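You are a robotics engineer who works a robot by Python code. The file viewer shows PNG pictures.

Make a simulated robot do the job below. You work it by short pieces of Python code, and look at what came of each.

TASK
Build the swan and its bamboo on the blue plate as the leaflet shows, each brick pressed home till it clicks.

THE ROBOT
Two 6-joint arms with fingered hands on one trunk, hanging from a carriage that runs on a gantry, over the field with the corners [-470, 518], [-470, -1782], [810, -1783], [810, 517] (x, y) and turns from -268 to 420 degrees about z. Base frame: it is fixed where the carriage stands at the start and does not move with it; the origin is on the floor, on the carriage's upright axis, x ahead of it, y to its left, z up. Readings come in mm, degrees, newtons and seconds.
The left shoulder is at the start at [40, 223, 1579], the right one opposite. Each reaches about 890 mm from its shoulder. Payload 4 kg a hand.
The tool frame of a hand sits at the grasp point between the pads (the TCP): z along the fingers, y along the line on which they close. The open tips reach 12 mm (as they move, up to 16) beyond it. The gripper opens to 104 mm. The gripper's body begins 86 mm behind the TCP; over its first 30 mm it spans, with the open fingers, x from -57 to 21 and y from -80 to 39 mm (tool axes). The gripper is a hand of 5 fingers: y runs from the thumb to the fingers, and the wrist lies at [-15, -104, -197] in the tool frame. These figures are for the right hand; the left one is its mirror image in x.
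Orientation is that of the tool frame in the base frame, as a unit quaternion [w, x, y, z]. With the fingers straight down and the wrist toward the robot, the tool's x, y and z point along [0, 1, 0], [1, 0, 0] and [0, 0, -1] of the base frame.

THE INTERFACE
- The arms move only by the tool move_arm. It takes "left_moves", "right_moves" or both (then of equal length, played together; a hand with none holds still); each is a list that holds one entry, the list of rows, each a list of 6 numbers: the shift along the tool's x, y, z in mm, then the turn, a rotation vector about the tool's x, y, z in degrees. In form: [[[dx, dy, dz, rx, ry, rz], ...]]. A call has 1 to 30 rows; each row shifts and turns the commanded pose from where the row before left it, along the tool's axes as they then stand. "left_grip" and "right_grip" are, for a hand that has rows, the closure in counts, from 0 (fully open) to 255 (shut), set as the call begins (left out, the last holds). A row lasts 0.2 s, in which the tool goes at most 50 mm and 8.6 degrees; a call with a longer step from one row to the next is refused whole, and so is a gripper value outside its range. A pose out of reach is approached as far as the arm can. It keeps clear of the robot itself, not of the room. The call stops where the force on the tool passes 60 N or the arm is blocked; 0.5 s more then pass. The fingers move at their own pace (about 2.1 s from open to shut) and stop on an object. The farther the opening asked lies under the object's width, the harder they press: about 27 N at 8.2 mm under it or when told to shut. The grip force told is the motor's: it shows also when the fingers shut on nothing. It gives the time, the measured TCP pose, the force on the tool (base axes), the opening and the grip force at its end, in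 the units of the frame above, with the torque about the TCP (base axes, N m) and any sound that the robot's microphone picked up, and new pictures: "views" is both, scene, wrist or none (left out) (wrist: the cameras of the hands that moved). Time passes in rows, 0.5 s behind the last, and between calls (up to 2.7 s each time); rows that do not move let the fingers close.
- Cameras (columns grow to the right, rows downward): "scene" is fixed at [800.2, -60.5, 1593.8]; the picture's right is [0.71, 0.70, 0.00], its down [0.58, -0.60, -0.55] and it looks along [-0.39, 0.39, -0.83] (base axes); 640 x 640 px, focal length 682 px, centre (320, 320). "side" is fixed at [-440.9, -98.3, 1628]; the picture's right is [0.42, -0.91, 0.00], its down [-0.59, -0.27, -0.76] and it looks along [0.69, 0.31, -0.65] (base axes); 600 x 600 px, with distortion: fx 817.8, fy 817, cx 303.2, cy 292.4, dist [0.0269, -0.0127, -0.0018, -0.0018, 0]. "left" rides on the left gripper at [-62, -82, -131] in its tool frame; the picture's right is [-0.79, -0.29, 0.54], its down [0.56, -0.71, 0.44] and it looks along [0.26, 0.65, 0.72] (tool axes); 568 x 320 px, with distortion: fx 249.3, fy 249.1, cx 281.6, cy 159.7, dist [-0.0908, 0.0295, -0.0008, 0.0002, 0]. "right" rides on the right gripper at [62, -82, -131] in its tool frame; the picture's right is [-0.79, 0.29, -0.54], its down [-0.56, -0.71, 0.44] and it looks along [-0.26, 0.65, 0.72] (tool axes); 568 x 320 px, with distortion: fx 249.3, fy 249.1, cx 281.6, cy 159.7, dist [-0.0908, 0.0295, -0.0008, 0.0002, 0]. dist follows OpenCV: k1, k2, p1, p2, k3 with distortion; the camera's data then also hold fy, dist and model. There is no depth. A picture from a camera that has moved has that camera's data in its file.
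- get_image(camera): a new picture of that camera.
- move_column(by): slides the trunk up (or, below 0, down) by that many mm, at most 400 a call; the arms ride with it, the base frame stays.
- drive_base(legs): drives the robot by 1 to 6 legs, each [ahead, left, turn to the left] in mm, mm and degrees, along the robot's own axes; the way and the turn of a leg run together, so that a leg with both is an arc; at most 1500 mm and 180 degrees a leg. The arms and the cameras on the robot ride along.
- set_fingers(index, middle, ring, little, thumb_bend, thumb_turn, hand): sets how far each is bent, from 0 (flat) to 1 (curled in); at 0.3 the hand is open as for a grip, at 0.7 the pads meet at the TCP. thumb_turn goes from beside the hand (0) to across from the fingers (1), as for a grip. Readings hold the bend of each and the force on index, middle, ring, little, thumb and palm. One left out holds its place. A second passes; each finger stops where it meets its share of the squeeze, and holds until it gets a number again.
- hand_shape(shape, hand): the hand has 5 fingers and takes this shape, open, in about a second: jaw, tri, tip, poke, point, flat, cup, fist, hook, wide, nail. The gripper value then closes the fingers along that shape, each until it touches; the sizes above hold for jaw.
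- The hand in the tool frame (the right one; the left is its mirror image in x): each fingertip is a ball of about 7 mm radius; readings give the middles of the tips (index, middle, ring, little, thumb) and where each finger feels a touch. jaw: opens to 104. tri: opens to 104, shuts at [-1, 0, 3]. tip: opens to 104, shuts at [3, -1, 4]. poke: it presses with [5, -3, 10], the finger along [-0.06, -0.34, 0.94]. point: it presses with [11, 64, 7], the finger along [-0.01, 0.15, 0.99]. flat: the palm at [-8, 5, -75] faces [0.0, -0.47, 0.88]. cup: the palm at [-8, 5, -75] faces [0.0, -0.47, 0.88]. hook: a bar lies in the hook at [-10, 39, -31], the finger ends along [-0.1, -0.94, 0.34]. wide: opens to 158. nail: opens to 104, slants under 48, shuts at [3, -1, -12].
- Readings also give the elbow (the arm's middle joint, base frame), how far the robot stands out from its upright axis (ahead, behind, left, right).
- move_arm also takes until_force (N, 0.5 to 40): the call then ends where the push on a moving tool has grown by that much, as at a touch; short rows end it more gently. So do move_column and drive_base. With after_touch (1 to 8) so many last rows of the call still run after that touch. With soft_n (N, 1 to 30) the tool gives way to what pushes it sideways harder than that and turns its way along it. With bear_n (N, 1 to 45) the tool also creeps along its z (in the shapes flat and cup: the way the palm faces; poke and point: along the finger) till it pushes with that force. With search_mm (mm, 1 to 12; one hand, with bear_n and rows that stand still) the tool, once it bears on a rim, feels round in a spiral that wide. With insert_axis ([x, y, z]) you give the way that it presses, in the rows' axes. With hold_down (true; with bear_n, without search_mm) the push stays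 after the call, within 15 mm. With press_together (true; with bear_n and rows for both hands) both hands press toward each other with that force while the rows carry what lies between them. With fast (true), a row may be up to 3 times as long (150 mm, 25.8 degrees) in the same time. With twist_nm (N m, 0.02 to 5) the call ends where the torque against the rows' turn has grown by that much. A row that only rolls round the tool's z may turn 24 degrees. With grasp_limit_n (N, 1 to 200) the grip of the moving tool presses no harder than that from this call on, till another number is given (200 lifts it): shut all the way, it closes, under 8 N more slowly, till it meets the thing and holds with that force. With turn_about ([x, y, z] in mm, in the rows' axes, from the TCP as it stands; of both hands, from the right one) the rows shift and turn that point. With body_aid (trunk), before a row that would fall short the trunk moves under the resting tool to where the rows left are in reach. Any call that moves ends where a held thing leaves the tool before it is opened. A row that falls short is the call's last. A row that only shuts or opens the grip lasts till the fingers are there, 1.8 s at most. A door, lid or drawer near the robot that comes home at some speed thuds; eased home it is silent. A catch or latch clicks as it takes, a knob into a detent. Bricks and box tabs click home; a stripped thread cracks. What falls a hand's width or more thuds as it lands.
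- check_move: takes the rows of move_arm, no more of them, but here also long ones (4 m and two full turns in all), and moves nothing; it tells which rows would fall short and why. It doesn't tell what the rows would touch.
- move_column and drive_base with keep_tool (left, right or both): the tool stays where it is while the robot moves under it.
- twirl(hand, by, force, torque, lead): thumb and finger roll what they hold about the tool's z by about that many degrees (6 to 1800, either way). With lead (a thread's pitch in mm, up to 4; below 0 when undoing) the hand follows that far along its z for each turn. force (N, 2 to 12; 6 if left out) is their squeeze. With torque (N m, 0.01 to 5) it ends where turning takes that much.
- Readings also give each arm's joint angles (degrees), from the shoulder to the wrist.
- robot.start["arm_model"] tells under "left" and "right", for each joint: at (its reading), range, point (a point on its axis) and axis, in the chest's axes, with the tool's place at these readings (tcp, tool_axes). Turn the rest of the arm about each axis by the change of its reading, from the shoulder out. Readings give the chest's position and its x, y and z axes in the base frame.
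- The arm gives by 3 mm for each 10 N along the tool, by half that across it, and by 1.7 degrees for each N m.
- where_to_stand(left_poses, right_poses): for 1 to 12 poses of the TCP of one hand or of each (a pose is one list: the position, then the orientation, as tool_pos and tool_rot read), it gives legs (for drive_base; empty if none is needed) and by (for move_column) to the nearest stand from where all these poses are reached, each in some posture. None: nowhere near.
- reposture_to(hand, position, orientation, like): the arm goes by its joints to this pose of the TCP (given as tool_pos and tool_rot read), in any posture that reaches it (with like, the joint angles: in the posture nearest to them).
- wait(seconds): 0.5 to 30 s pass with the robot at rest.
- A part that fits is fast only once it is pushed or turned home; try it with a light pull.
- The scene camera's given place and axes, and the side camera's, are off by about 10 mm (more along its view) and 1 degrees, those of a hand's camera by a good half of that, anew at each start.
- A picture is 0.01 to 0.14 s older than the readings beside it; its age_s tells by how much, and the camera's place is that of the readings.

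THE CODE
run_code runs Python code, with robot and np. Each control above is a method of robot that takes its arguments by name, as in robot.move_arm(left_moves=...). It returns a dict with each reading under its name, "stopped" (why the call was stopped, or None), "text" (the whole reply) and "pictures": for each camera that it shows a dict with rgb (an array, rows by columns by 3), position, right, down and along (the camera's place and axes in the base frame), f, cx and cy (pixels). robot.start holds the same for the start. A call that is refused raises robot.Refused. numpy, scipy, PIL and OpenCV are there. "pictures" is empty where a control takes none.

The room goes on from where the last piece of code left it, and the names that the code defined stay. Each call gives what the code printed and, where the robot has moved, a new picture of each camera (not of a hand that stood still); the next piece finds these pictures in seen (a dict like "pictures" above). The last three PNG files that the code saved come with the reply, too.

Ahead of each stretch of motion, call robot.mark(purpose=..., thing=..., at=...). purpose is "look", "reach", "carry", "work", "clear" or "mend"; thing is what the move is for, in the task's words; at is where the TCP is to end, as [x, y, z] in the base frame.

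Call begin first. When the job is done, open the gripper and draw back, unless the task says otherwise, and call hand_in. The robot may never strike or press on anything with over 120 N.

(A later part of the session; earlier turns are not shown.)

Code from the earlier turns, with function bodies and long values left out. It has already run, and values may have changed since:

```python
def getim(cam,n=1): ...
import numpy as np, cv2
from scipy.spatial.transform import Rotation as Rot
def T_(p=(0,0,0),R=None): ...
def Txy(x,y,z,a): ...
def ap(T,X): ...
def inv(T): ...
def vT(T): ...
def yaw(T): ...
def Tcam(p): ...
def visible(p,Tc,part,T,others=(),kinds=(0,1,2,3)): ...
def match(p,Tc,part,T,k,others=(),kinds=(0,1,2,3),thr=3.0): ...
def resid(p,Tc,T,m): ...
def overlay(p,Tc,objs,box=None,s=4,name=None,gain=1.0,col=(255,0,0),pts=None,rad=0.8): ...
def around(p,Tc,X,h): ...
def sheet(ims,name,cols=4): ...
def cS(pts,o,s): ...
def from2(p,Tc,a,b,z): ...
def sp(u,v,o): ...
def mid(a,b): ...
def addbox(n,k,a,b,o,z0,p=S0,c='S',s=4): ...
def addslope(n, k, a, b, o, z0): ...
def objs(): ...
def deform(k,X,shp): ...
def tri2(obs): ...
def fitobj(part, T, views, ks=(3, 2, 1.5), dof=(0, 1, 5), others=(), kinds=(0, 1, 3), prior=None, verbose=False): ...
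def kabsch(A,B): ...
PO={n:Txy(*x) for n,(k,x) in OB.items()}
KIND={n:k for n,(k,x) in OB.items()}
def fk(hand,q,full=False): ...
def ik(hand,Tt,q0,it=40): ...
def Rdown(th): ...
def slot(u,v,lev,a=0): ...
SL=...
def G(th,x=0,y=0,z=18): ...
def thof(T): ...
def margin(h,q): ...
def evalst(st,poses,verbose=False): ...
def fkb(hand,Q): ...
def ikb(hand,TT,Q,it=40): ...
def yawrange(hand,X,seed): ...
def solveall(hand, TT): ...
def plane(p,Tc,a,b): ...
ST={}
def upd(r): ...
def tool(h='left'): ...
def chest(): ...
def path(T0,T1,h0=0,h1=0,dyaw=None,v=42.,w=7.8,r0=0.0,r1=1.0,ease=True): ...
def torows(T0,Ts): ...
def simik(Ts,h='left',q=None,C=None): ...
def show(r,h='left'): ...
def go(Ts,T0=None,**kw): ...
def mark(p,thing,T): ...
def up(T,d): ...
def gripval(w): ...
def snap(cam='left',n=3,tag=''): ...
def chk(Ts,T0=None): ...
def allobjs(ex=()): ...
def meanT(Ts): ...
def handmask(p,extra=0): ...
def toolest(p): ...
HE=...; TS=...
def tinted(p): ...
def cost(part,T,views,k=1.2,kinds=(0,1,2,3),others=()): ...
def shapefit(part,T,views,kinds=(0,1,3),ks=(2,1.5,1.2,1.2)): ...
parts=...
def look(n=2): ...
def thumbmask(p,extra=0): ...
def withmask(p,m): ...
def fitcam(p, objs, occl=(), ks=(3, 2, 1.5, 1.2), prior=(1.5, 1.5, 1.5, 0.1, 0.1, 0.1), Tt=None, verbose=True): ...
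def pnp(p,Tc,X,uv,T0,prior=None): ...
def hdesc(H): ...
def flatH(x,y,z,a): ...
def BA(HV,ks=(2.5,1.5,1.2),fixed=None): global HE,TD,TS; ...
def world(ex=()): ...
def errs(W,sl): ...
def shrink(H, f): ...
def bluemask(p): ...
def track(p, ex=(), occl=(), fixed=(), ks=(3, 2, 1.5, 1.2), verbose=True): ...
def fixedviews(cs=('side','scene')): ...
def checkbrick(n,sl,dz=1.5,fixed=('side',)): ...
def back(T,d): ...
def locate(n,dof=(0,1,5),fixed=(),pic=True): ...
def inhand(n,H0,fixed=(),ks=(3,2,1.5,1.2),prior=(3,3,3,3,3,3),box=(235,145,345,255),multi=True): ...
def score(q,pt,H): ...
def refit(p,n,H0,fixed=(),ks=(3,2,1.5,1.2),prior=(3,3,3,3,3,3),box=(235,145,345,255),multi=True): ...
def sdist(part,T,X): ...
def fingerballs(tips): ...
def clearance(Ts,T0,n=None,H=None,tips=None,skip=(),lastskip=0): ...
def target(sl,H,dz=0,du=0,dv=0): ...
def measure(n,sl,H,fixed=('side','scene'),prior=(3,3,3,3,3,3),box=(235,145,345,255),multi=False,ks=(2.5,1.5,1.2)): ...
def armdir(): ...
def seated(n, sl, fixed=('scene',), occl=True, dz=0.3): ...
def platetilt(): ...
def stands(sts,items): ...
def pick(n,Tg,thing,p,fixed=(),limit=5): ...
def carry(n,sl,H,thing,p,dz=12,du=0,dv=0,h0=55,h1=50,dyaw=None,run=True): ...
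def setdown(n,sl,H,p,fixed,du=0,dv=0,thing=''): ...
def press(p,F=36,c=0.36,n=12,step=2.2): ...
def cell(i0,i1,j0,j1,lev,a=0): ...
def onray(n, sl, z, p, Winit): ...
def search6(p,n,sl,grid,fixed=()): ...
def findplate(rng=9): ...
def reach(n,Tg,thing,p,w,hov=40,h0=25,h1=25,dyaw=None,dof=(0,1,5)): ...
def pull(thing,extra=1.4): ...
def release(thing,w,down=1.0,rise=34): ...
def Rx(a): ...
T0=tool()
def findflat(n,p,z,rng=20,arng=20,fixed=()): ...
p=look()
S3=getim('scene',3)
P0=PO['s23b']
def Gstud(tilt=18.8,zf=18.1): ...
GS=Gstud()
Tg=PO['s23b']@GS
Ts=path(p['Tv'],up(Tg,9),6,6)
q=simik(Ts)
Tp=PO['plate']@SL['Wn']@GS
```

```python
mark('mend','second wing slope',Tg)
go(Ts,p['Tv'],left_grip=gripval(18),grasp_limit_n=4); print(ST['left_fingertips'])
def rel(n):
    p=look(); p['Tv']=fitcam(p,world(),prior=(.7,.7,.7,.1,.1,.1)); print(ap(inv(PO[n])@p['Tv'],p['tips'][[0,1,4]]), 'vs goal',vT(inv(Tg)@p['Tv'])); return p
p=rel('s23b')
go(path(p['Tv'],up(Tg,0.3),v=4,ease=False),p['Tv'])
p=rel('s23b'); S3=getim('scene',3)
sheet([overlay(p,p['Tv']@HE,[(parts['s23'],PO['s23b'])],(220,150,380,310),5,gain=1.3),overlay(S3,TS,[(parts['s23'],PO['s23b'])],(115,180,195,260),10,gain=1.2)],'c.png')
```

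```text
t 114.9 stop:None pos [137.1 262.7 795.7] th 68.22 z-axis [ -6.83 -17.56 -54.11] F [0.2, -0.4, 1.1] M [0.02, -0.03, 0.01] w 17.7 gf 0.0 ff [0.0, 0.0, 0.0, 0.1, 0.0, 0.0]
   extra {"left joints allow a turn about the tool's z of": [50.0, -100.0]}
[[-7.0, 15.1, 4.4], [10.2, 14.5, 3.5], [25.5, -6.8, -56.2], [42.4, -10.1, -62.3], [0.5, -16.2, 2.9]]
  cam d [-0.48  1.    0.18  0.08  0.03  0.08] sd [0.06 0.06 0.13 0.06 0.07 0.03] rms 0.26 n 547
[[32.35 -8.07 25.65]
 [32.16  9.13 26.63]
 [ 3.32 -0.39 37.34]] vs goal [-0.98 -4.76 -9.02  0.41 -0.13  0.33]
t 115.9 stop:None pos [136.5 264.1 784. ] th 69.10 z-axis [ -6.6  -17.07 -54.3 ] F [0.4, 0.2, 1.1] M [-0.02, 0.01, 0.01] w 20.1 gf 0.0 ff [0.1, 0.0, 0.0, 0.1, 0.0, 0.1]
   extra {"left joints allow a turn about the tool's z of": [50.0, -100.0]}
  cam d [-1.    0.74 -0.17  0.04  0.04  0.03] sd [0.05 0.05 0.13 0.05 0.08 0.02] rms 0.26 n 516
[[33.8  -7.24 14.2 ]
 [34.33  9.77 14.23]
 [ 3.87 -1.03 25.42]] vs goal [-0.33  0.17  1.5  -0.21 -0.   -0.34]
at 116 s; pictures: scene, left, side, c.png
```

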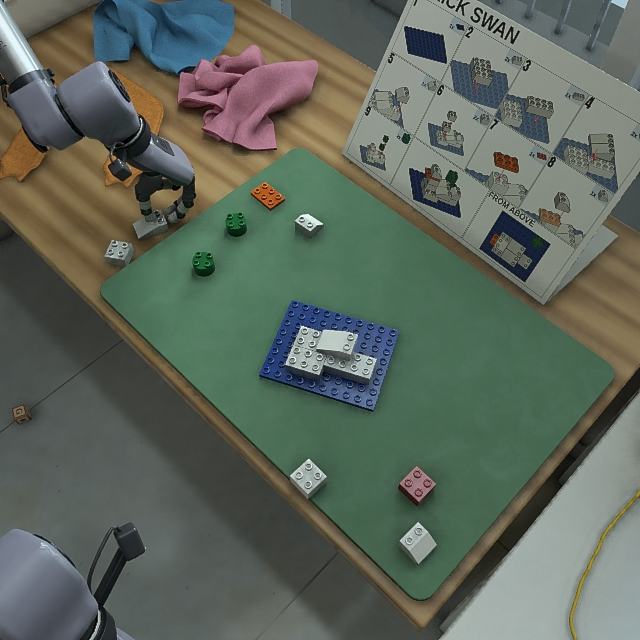

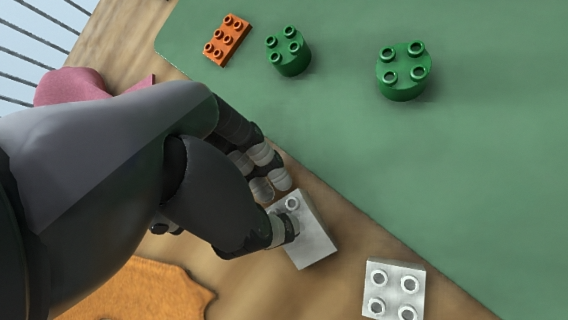

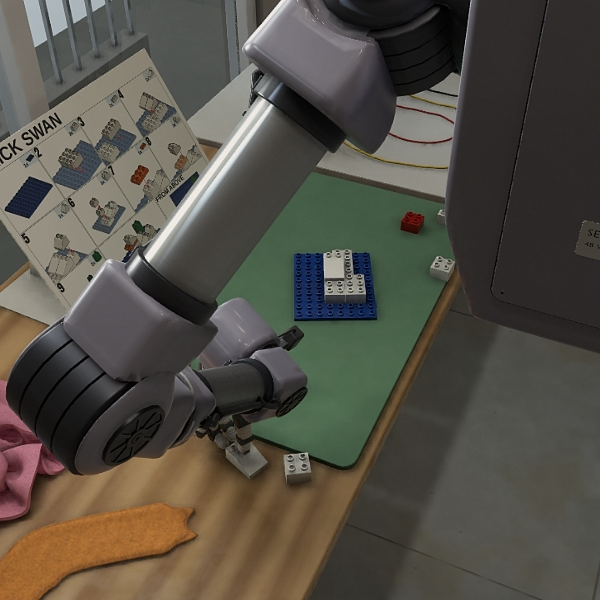

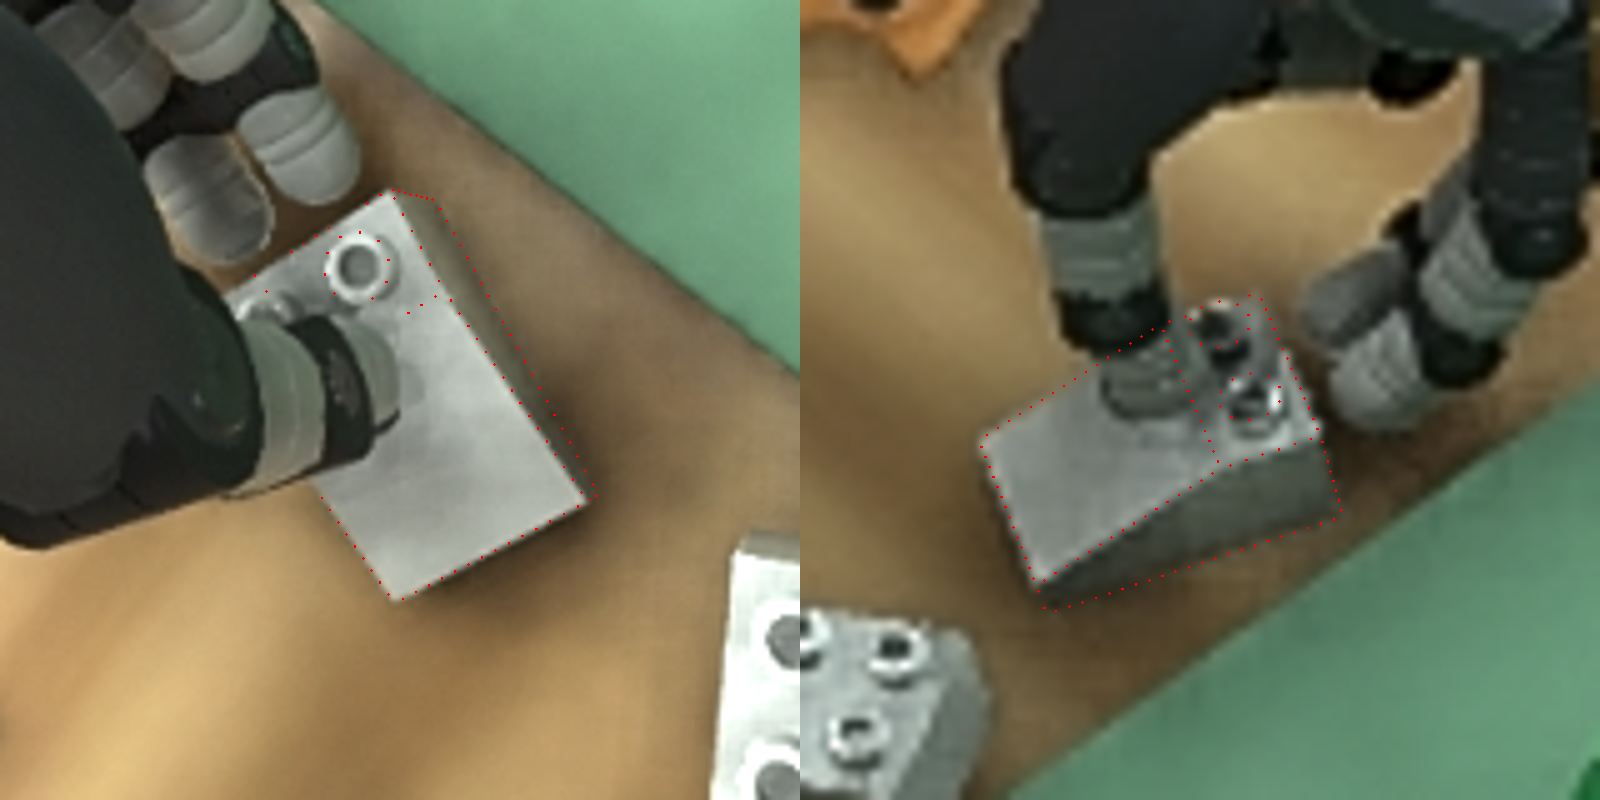

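```python
r=go([Tg]*4,p['Tv'],left_grip=255,grasp_limit_n=4); print(ST['left_fingertips'])
def held(n,H0,fixed=('scene',),multi=False):
    p=look(); p['Tv']=fitcam(p,world((n,)),occl=[(parts[KIND[n]],p['Tt']@H0)],prior=(.7,.7,.7,.1,.1,.1))
    p,H=refit(p,n,H0,fixedviews(fixed),multi=multi,box=(240,160,360,280)); print('tips',ap(inv(H),p['tips'][[0,1,4]]))
    print('touch',[None if t is None else np.round(ap(inv(H),t),1) for t in ST.get('left_touch',[])]); W=p['Tv']@H; print('world',W[:3,3],np.degrees(W[:2,2]))
    return p,H
p,H=held('s23b',inv(GS))
```

```text
t 117.2 stop:None pos [137.2 263.5 786.1] th 68.53 z-axis [ -6.79 -17.   -54.3 ] F [0.3, 0.2, 1.4] M [0.0, -0.01, 0.01] w 6.3 gf 3.5 ff [1.2, 1.9, 0.0, 0.1, 3.6, 0.0]
   extra {'left_mean force': [-0.09, 0.1, 0.48], 'left_touch': [[-5.8, 4.8, 6.2], [10.4, 4.0, 5.8], None, None, [1.3, -7.9, 5.2]], 'right_mean force': [-0.02, -0.36, 0.04], "left joints allow a turn about the tool's z of": [50.0, -100.0]}
[[-5.8, 9.2, 3.7], [9.9, 7.8, 4.0], [26.3, -6.0, -56.5], [42.7, -10.1, -62.8], [0.3, -11.8, 3.3]]
  cam d [-0.2   0.05 -0.27 -0.    0.01  0.06] sd [0.05 0.06 0.13 0.04 0.06 0.03] rms 0.25 n 437
  d [-0.25 -1.58  0.36  0.   -0.37  1.59] sd [0.2  0.18 0.35 0.82 0.52 0.35] rms 0.31 [(91, 103), (130, 135)]
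  pos [ -0.35 -13.68  30.33] tilt(x,y) [-0.33 18.59] yaw -1.69
tips [[30.11 -6.39 17.73]
 [29.13  9.34 17.99]
 [10.56  0.21 24.96]]
touch [array([25.1, -6.2, 16.8]), array([25. , 10. , 17.5]), None, None, array([13.7,  1.1, 21.9])]
world [128.28 243.35 760.81] [-0.31 -0.28]
at 117 s; pictures: scene, left, side, a.png
```

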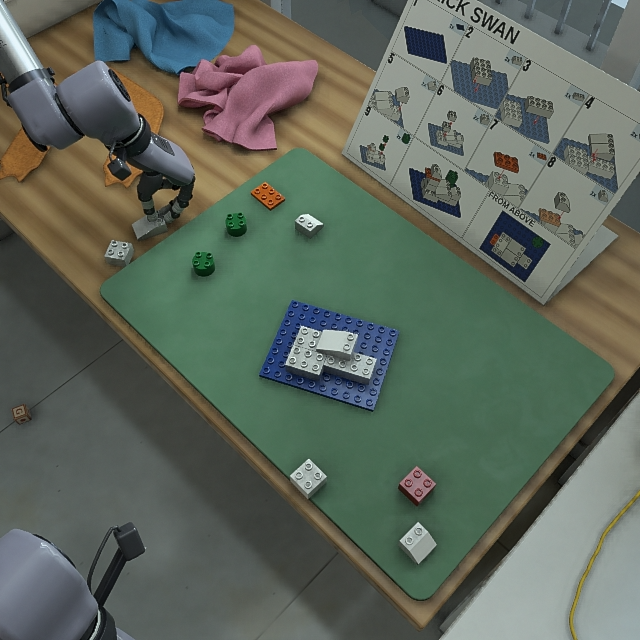

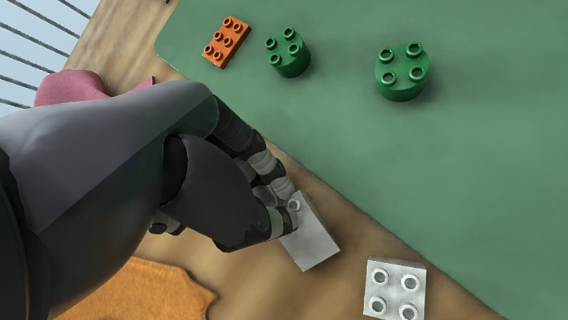

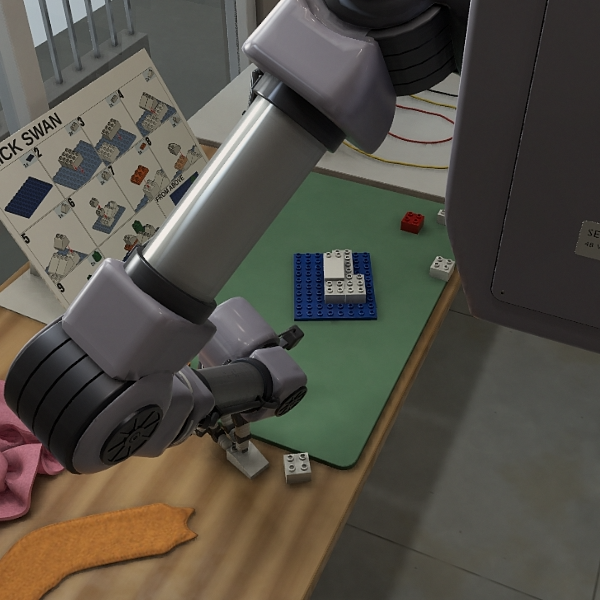

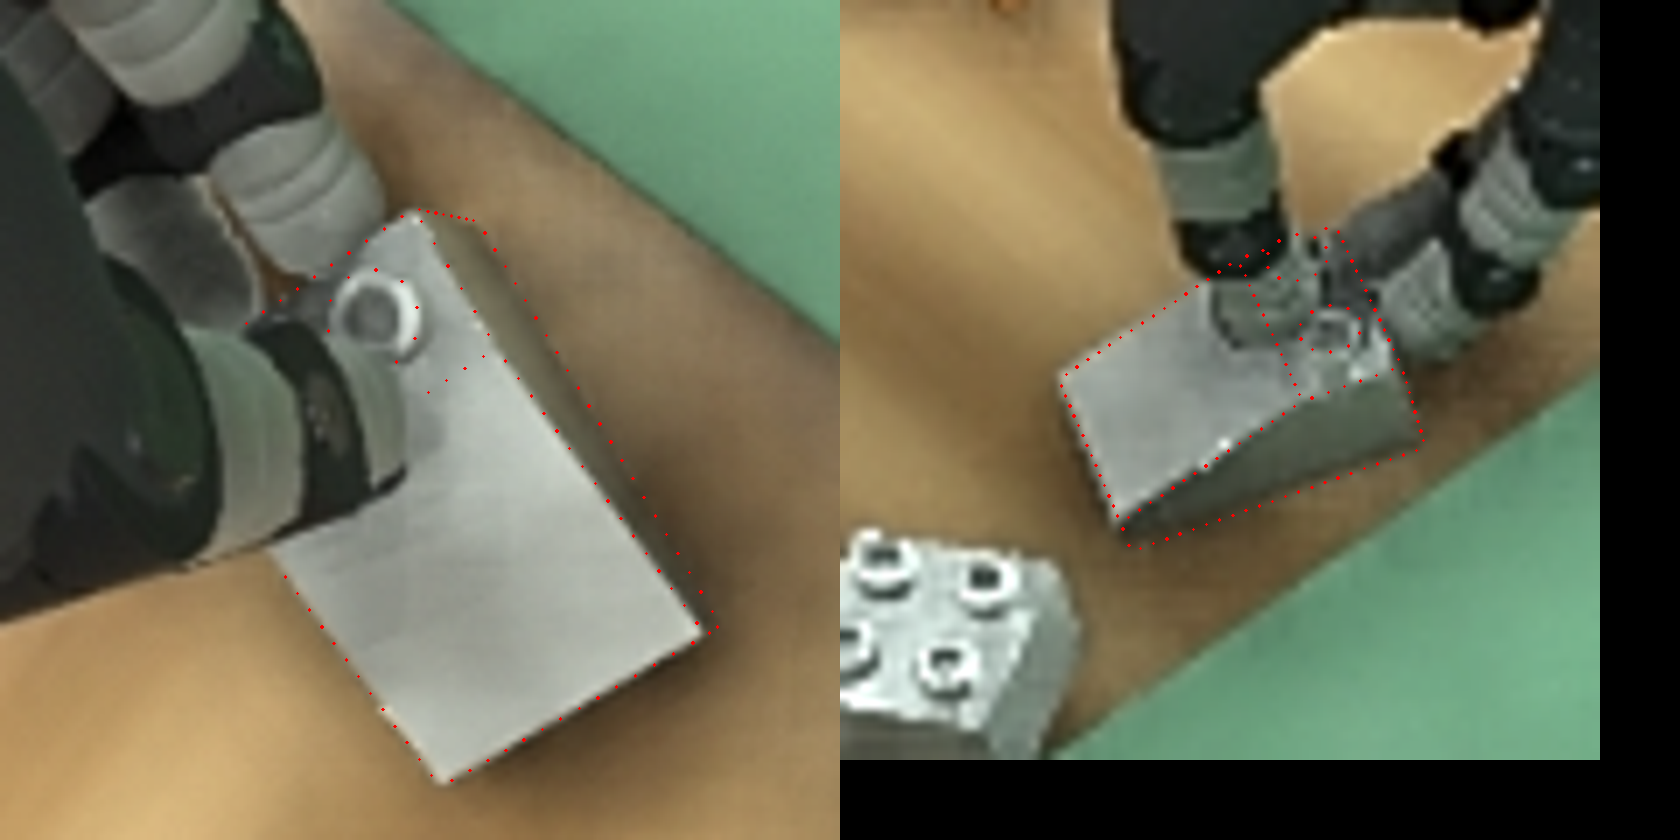

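```python
T0=p['Tv']; mark('carry','second wing slope',target('Wn',H))
r=go([up(T0,k) for k in (1.5,4,8,12)],T0); print(ST['left_fingertips'])
p,H2=held('s23b',H)
```

```text
t 118.5 stop:stopped in row 4 (left hand): the held thing left the tool; the commanded pose is now the measured one pos [136.1 265.4 792.5] th 68.53 z-axis [ -6.79 -17.   -54.3 ] F [0.1, 0.5, -0.8] M [0.01, -0.01, 0.02] w 0.3 gf 2.1 ff [0.1, 0.0, 0.1, 0.1, 0.0, 0.1]
   extra {"left joints allow a turn about the tool's z of": [50.0, -100.0], 'stopped in row 4 (left hand)': 'the held thing left the tool; the commanded pose is now the measured one'}
[[-5.5, 6.2, 4.3], [10.6, 4.1, 3.9], [26.2, -7.2, -55.3], [42.7, -9.2, -61.9], [0.0, -6.7, 2.7]]
  cam d [-0.16 -0.67  0.65 -0.01  0.    0.01] sd [0.06 0.06 0.13 0.05 0.06 0.02] rms 0.25 n 449
  d [-2.38 -0.44 -4.39  0.3   9.94  3.9 ] sd [0.25 0.23 0.59 1.11 1.01 0.46] rms 0.50 [(81, 105), (130, 153)]
  pos [  1.69 -13.49  34.91] tilt(x,y) [ 8.88 14.86] yaw -5.89
tips [[26.57 -6.01 25.18]
 [26.26 10.15 23.61]
 [15.22  1.36 29.2 ]]
touch [array([24.7, -6.3, 23.8]), array([25.6,  9.7, 21.9]), None, None, array([13.5,  2.5, 26.9])]
world [125.39 243.29 764.18] [ 9.65 -0.29]
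at 119 s; pictures: scene, left, side, a.png
```

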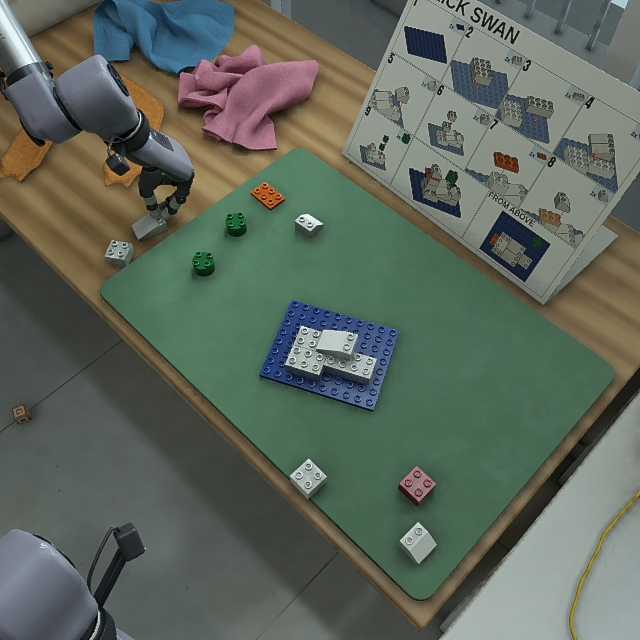

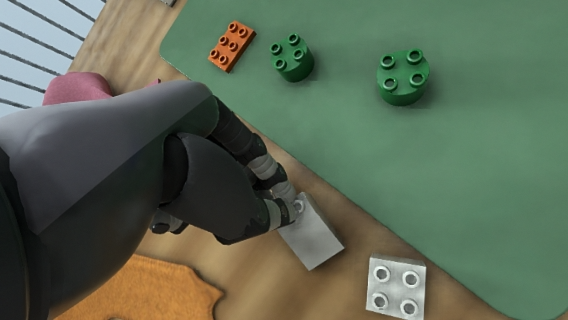

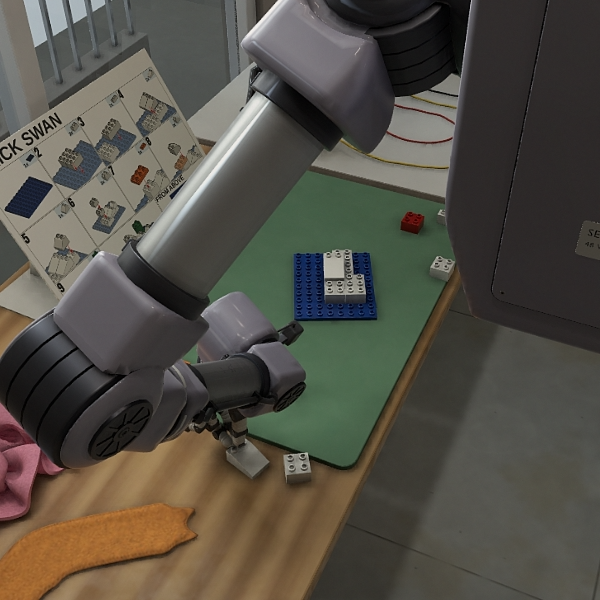

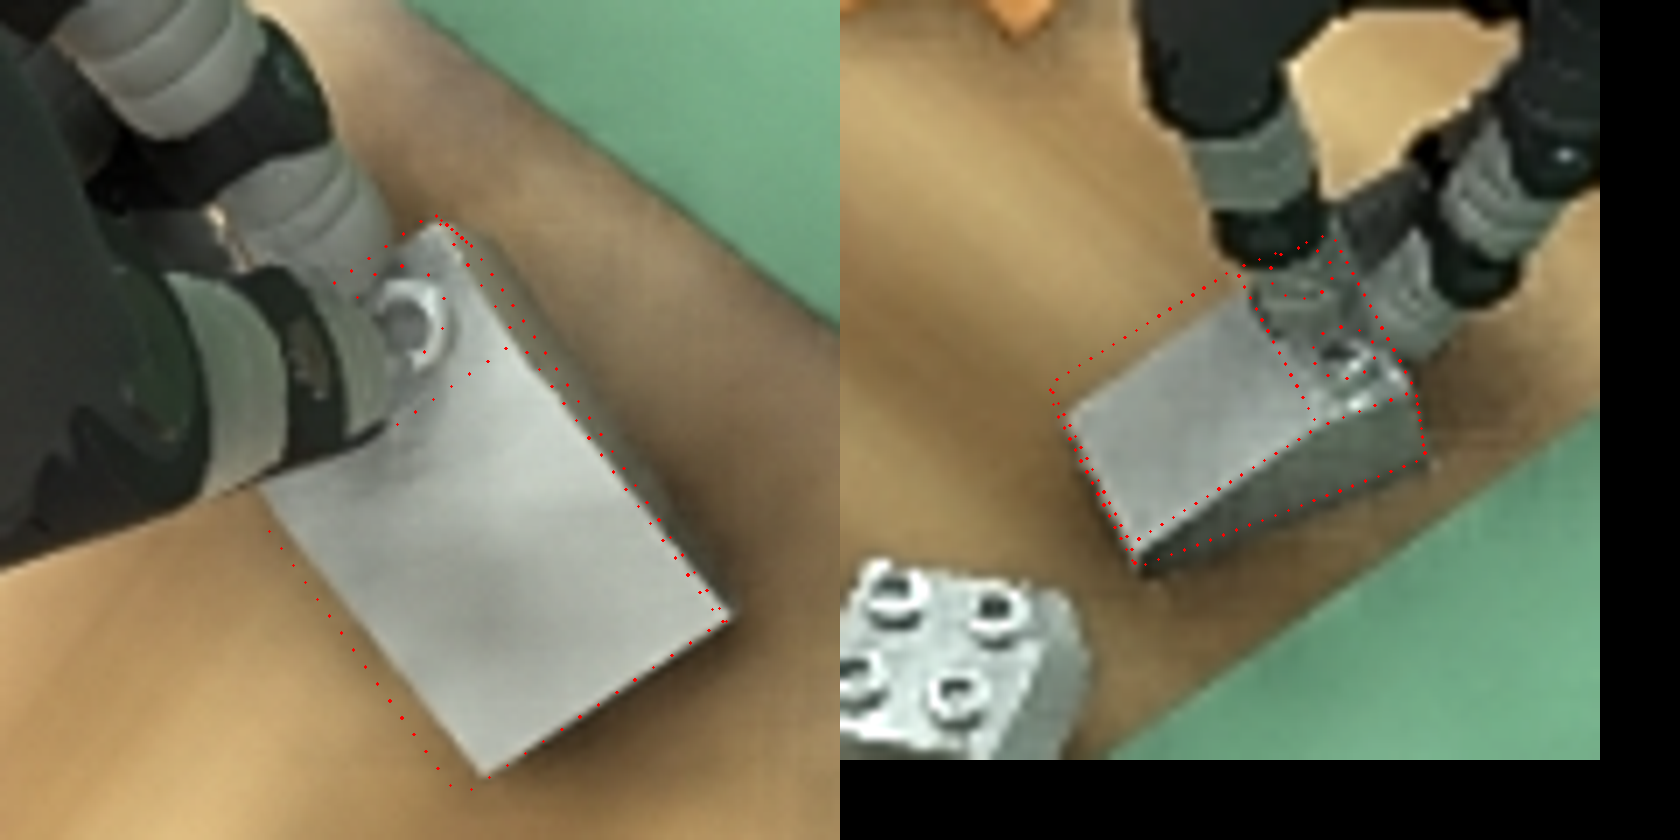

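```python
P0=PO['s23b']; PO['s23b']=Txy(128.3,243.4,P0[2,3],70.0)
p=look(); p['Tv']=fitcam(p,world(('s23b',)),prior=(.7,.7,.7,.1,.1,.1)); S3=getim('scene',3)
PO['s23b']=findflat('s23b',p,P0[2,3],rng=4.8,arng=8,fixed=[(S3,TS)])
SA=np.degrees(np.arctan2(12.2,31.9))
def Gside(xt=3.0,nt=0.3,tilt=6.0,roll=SA):
    Rs=Rot.from_euler('y',-roll,degrees=True).as_matrix()
    Rg=Rs@Rdown(-90)@Rx(-tilt)
    c=np.array([xt,15.9+5.8,7+12.2*(xt+23.9)/31.9])+nt*Rot.from_euler('y',-SA,degrees=True).as_matrix()[:,2]
    return T_(c-Rg@np.array([0,-22.7,3.0]),Rg)
GR=Gside(); print(ap(GR,[[0,-22.7,3.0],[-7,20.6,3.9],[10,20.6,3.9]]),GR[:3,2])
Tg=PO['s23b']@GR; print(ap(Tg,[[0,-28,3.0],[-8,27,3.9],[10,27,3.9]]))
T0=p['Tv']; Ts=path(T0,back(Tg,32),30,12,r0=0.15,r1=0.95); clearance(Ts,T0,tips=[[-8,27,4],[10,27,4],0,0,[0,-28,3]]); chk(Ts,T0)
q=simik(Ts); Tp=PO['plate']@SL['Wn']@GR; q=simik([Tg],q=q); simik(path(Tg,Tp,80,50),q=q)
```

```text
cam d [-0.15 -0.67  0.66 -0.02  0.    0.01] sd [0.05 0.06 0.13 0.05 0.06 0.02] rms 0.25 n 448
[(0.57, array([127.64, 243.  ]), np.float64(72.7)), (0.57, array([127.64, 243.01]), np.float64(72.6)), (0.45, array([127.75, 243.48]), np.float64(72.6))]
[[  2.89  21.7   17.57]
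 [ -4.94 -21.46  18.46]
 [ 10.94 -21.46  24.53]] [ 0.36 -0.1  -0.93]
[[102.81 253.98 777.56]
 [152.38 228.88 779.23]
 [157.39 244.93 785.66]]
  clearance (fingers, load): {}
  rows 14 every row is in reach
  ik: end [ -65.   36.   94. -129.  -19.  138.] err 0.0 step 20 margin 0 q6min 18
  ik: end [ -65.   36.   94. -129.  -19.  138.] err 0.0 step 20 margin 0 q6min 18
  ik: end [ -60.   35.   88. -139.  -18.  148.] err 0.0 step 11 margin 6 q6min 18
  ik: end [ -21.   55.   90. -164.    5.  172.] err 219.7 step 25 margin 0 q6min 3
at 119 s; pictures: scene, side
```

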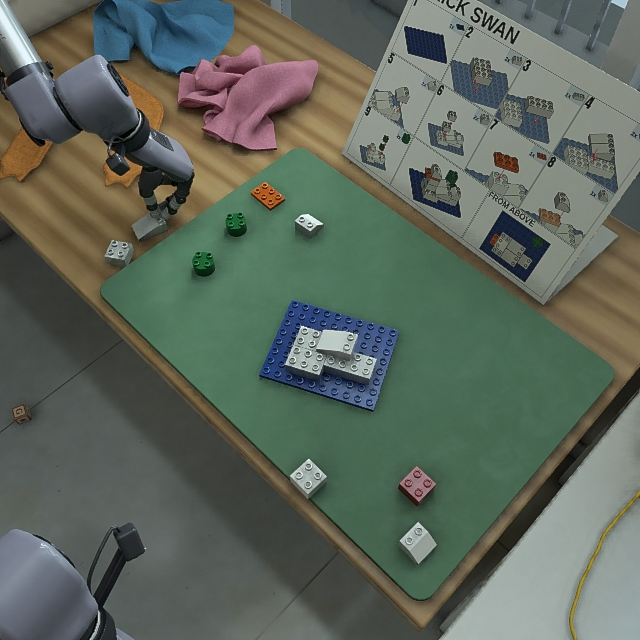

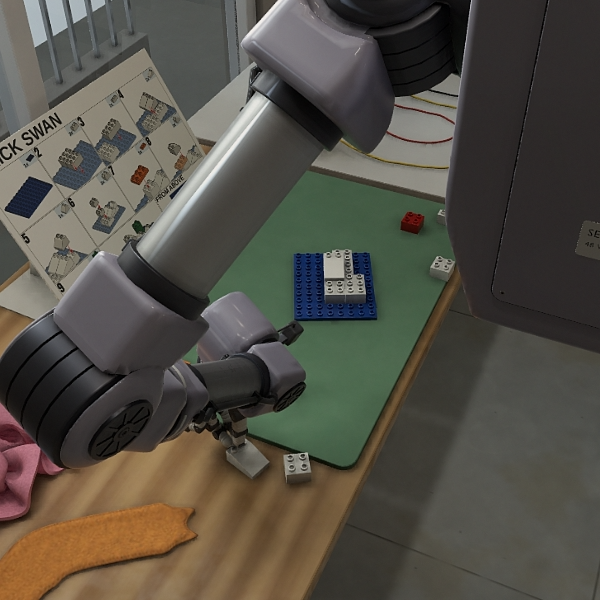

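```python
import inspect
from PIL import Image
a=robot.get_image(camera='scene')['pictures']['scene']['rgb']; b=robot.get_image(camera='side')['pictures']['side']['rgb']; c=robot.get_image(camera='left')['pictures']['left']['rgb']
Image.fromarray(a).resize((1280,1280),Image.LANCZOS).save('s.png'); Image.fromarray(b).resize((1200,1200),Image.LANCZOS).save('d.png'); Image.fromarray(c).resize((1704,960),Image.LANCZOS).save('l.png')
print({k:v for k,v in ST.items() if k.startswith('left') or k.startswith('chest')})
for k in PO: print(k,KIND.get(k),PO[k][:3,3].round(1),round(yaw(PO[k]),1))
for k in SL: print(k,SL[k][:3,3].round(1),round(yaw(SL[k]),1))
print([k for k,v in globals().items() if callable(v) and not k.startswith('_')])
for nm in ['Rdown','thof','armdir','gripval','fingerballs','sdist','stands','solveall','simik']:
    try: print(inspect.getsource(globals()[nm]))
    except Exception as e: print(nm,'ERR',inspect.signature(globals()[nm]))
```

```text
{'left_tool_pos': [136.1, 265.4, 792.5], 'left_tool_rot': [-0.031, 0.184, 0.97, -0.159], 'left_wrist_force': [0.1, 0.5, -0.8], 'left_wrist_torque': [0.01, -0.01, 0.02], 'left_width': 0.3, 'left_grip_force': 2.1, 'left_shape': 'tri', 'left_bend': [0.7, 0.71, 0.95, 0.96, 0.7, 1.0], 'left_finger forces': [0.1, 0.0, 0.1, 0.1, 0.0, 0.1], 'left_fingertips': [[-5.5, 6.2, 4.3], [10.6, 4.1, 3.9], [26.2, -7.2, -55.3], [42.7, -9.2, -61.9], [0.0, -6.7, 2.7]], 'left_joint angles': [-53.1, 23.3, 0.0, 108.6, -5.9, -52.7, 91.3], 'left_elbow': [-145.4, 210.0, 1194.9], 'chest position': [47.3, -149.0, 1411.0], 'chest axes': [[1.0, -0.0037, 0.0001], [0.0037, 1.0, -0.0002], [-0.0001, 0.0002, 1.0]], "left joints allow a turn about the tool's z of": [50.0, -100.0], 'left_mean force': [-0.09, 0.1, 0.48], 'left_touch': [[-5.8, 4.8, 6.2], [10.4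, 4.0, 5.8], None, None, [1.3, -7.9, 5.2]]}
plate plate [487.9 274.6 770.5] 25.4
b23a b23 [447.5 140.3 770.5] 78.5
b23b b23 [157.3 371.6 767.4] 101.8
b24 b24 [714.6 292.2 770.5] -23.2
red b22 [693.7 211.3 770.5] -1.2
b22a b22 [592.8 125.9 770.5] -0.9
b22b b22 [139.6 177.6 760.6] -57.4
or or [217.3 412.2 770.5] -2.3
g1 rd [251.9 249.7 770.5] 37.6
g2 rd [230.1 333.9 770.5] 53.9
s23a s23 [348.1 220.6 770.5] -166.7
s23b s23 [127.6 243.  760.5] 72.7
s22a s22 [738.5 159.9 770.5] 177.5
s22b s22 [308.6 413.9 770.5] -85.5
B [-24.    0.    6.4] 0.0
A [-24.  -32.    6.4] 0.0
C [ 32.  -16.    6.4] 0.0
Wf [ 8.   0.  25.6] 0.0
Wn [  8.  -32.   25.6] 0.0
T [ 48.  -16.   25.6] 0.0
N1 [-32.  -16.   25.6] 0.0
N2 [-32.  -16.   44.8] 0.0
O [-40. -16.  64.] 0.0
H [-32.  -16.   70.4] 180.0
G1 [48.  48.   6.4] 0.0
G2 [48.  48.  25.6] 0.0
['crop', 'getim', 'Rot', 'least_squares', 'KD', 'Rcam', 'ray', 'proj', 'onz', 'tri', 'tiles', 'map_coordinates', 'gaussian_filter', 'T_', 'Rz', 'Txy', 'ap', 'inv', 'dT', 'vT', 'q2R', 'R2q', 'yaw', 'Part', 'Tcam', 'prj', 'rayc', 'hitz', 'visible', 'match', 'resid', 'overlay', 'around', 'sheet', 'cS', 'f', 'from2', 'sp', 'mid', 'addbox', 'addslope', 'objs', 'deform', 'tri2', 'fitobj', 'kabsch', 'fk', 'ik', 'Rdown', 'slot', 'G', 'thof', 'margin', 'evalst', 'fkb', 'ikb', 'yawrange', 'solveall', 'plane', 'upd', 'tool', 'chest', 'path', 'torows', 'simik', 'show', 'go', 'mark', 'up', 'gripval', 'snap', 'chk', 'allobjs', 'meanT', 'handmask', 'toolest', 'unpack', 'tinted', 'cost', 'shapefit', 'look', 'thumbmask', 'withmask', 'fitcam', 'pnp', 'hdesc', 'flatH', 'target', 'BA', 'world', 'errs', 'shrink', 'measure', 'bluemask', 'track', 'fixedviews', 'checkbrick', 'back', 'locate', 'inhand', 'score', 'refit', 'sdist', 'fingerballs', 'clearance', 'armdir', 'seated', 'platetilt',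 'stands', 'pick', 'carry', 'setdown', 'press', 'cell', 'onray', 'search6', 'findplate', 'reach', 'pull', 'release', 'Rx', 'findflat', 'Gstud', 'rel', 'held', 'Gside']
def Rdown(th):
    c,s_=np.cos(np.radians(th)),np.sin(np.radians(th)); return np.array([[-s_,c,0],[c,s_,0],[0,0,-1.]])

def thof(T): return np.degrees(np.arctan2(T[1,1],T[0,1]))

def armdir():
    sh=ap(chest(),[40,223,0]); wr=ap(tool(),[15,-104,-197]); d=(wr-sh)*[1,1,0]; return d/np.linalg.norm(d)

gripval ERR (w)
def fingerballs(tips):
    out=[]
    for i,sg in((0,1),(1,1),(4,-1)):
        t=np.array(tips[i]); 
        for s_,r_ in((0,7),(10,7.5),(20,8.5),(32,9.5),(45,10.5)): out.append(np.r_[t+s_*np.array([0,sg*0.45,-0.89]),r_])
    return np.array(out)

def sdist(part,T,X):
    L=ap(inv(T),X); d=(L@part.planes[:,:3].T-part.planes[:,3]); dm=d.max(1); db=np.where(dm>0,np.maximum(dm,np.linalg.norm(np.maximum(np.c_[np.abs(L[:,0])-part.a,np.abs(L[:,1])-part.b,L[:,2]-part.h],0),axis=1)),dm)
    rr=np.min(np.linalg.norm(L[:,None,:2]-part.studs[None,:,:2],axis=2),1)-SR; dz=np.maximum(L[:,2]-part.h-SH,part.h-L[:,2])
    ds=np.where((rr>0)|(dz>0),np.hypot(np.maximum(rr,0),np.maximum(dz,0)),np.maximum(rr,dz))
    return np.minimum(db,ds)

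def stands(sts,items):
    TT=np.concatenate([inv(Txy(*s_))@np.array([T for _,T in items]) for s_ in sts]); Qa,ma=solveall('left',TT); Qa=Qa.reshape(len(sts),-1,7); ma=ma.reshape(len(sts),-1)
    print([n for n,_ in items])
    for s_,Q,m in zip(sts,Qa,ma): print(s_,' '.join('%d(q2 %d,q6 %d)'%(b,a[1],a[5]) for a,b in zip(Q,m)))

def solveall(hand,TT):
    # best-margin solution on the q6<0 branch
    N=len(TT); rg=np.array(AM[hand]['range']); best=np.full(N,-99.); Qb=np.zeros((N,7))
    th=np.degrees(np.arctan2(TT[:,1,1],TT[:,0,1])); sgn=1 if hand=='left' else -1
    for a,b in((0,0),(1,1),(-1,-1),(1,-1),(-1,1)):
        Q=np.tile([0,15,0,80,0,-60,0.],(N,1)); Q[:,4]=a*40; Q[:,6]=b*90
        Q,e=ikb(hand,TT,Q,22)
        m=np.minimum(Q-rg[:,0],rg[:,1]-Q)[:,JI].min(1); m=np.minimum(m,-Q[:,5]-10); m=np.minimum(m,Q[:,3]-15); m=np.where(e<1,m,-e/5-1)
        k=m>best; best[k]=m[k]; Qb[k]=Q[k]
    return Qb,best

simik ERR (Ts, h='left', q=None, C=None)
at 119 s; pictures: s.png, d.png, l.png
```

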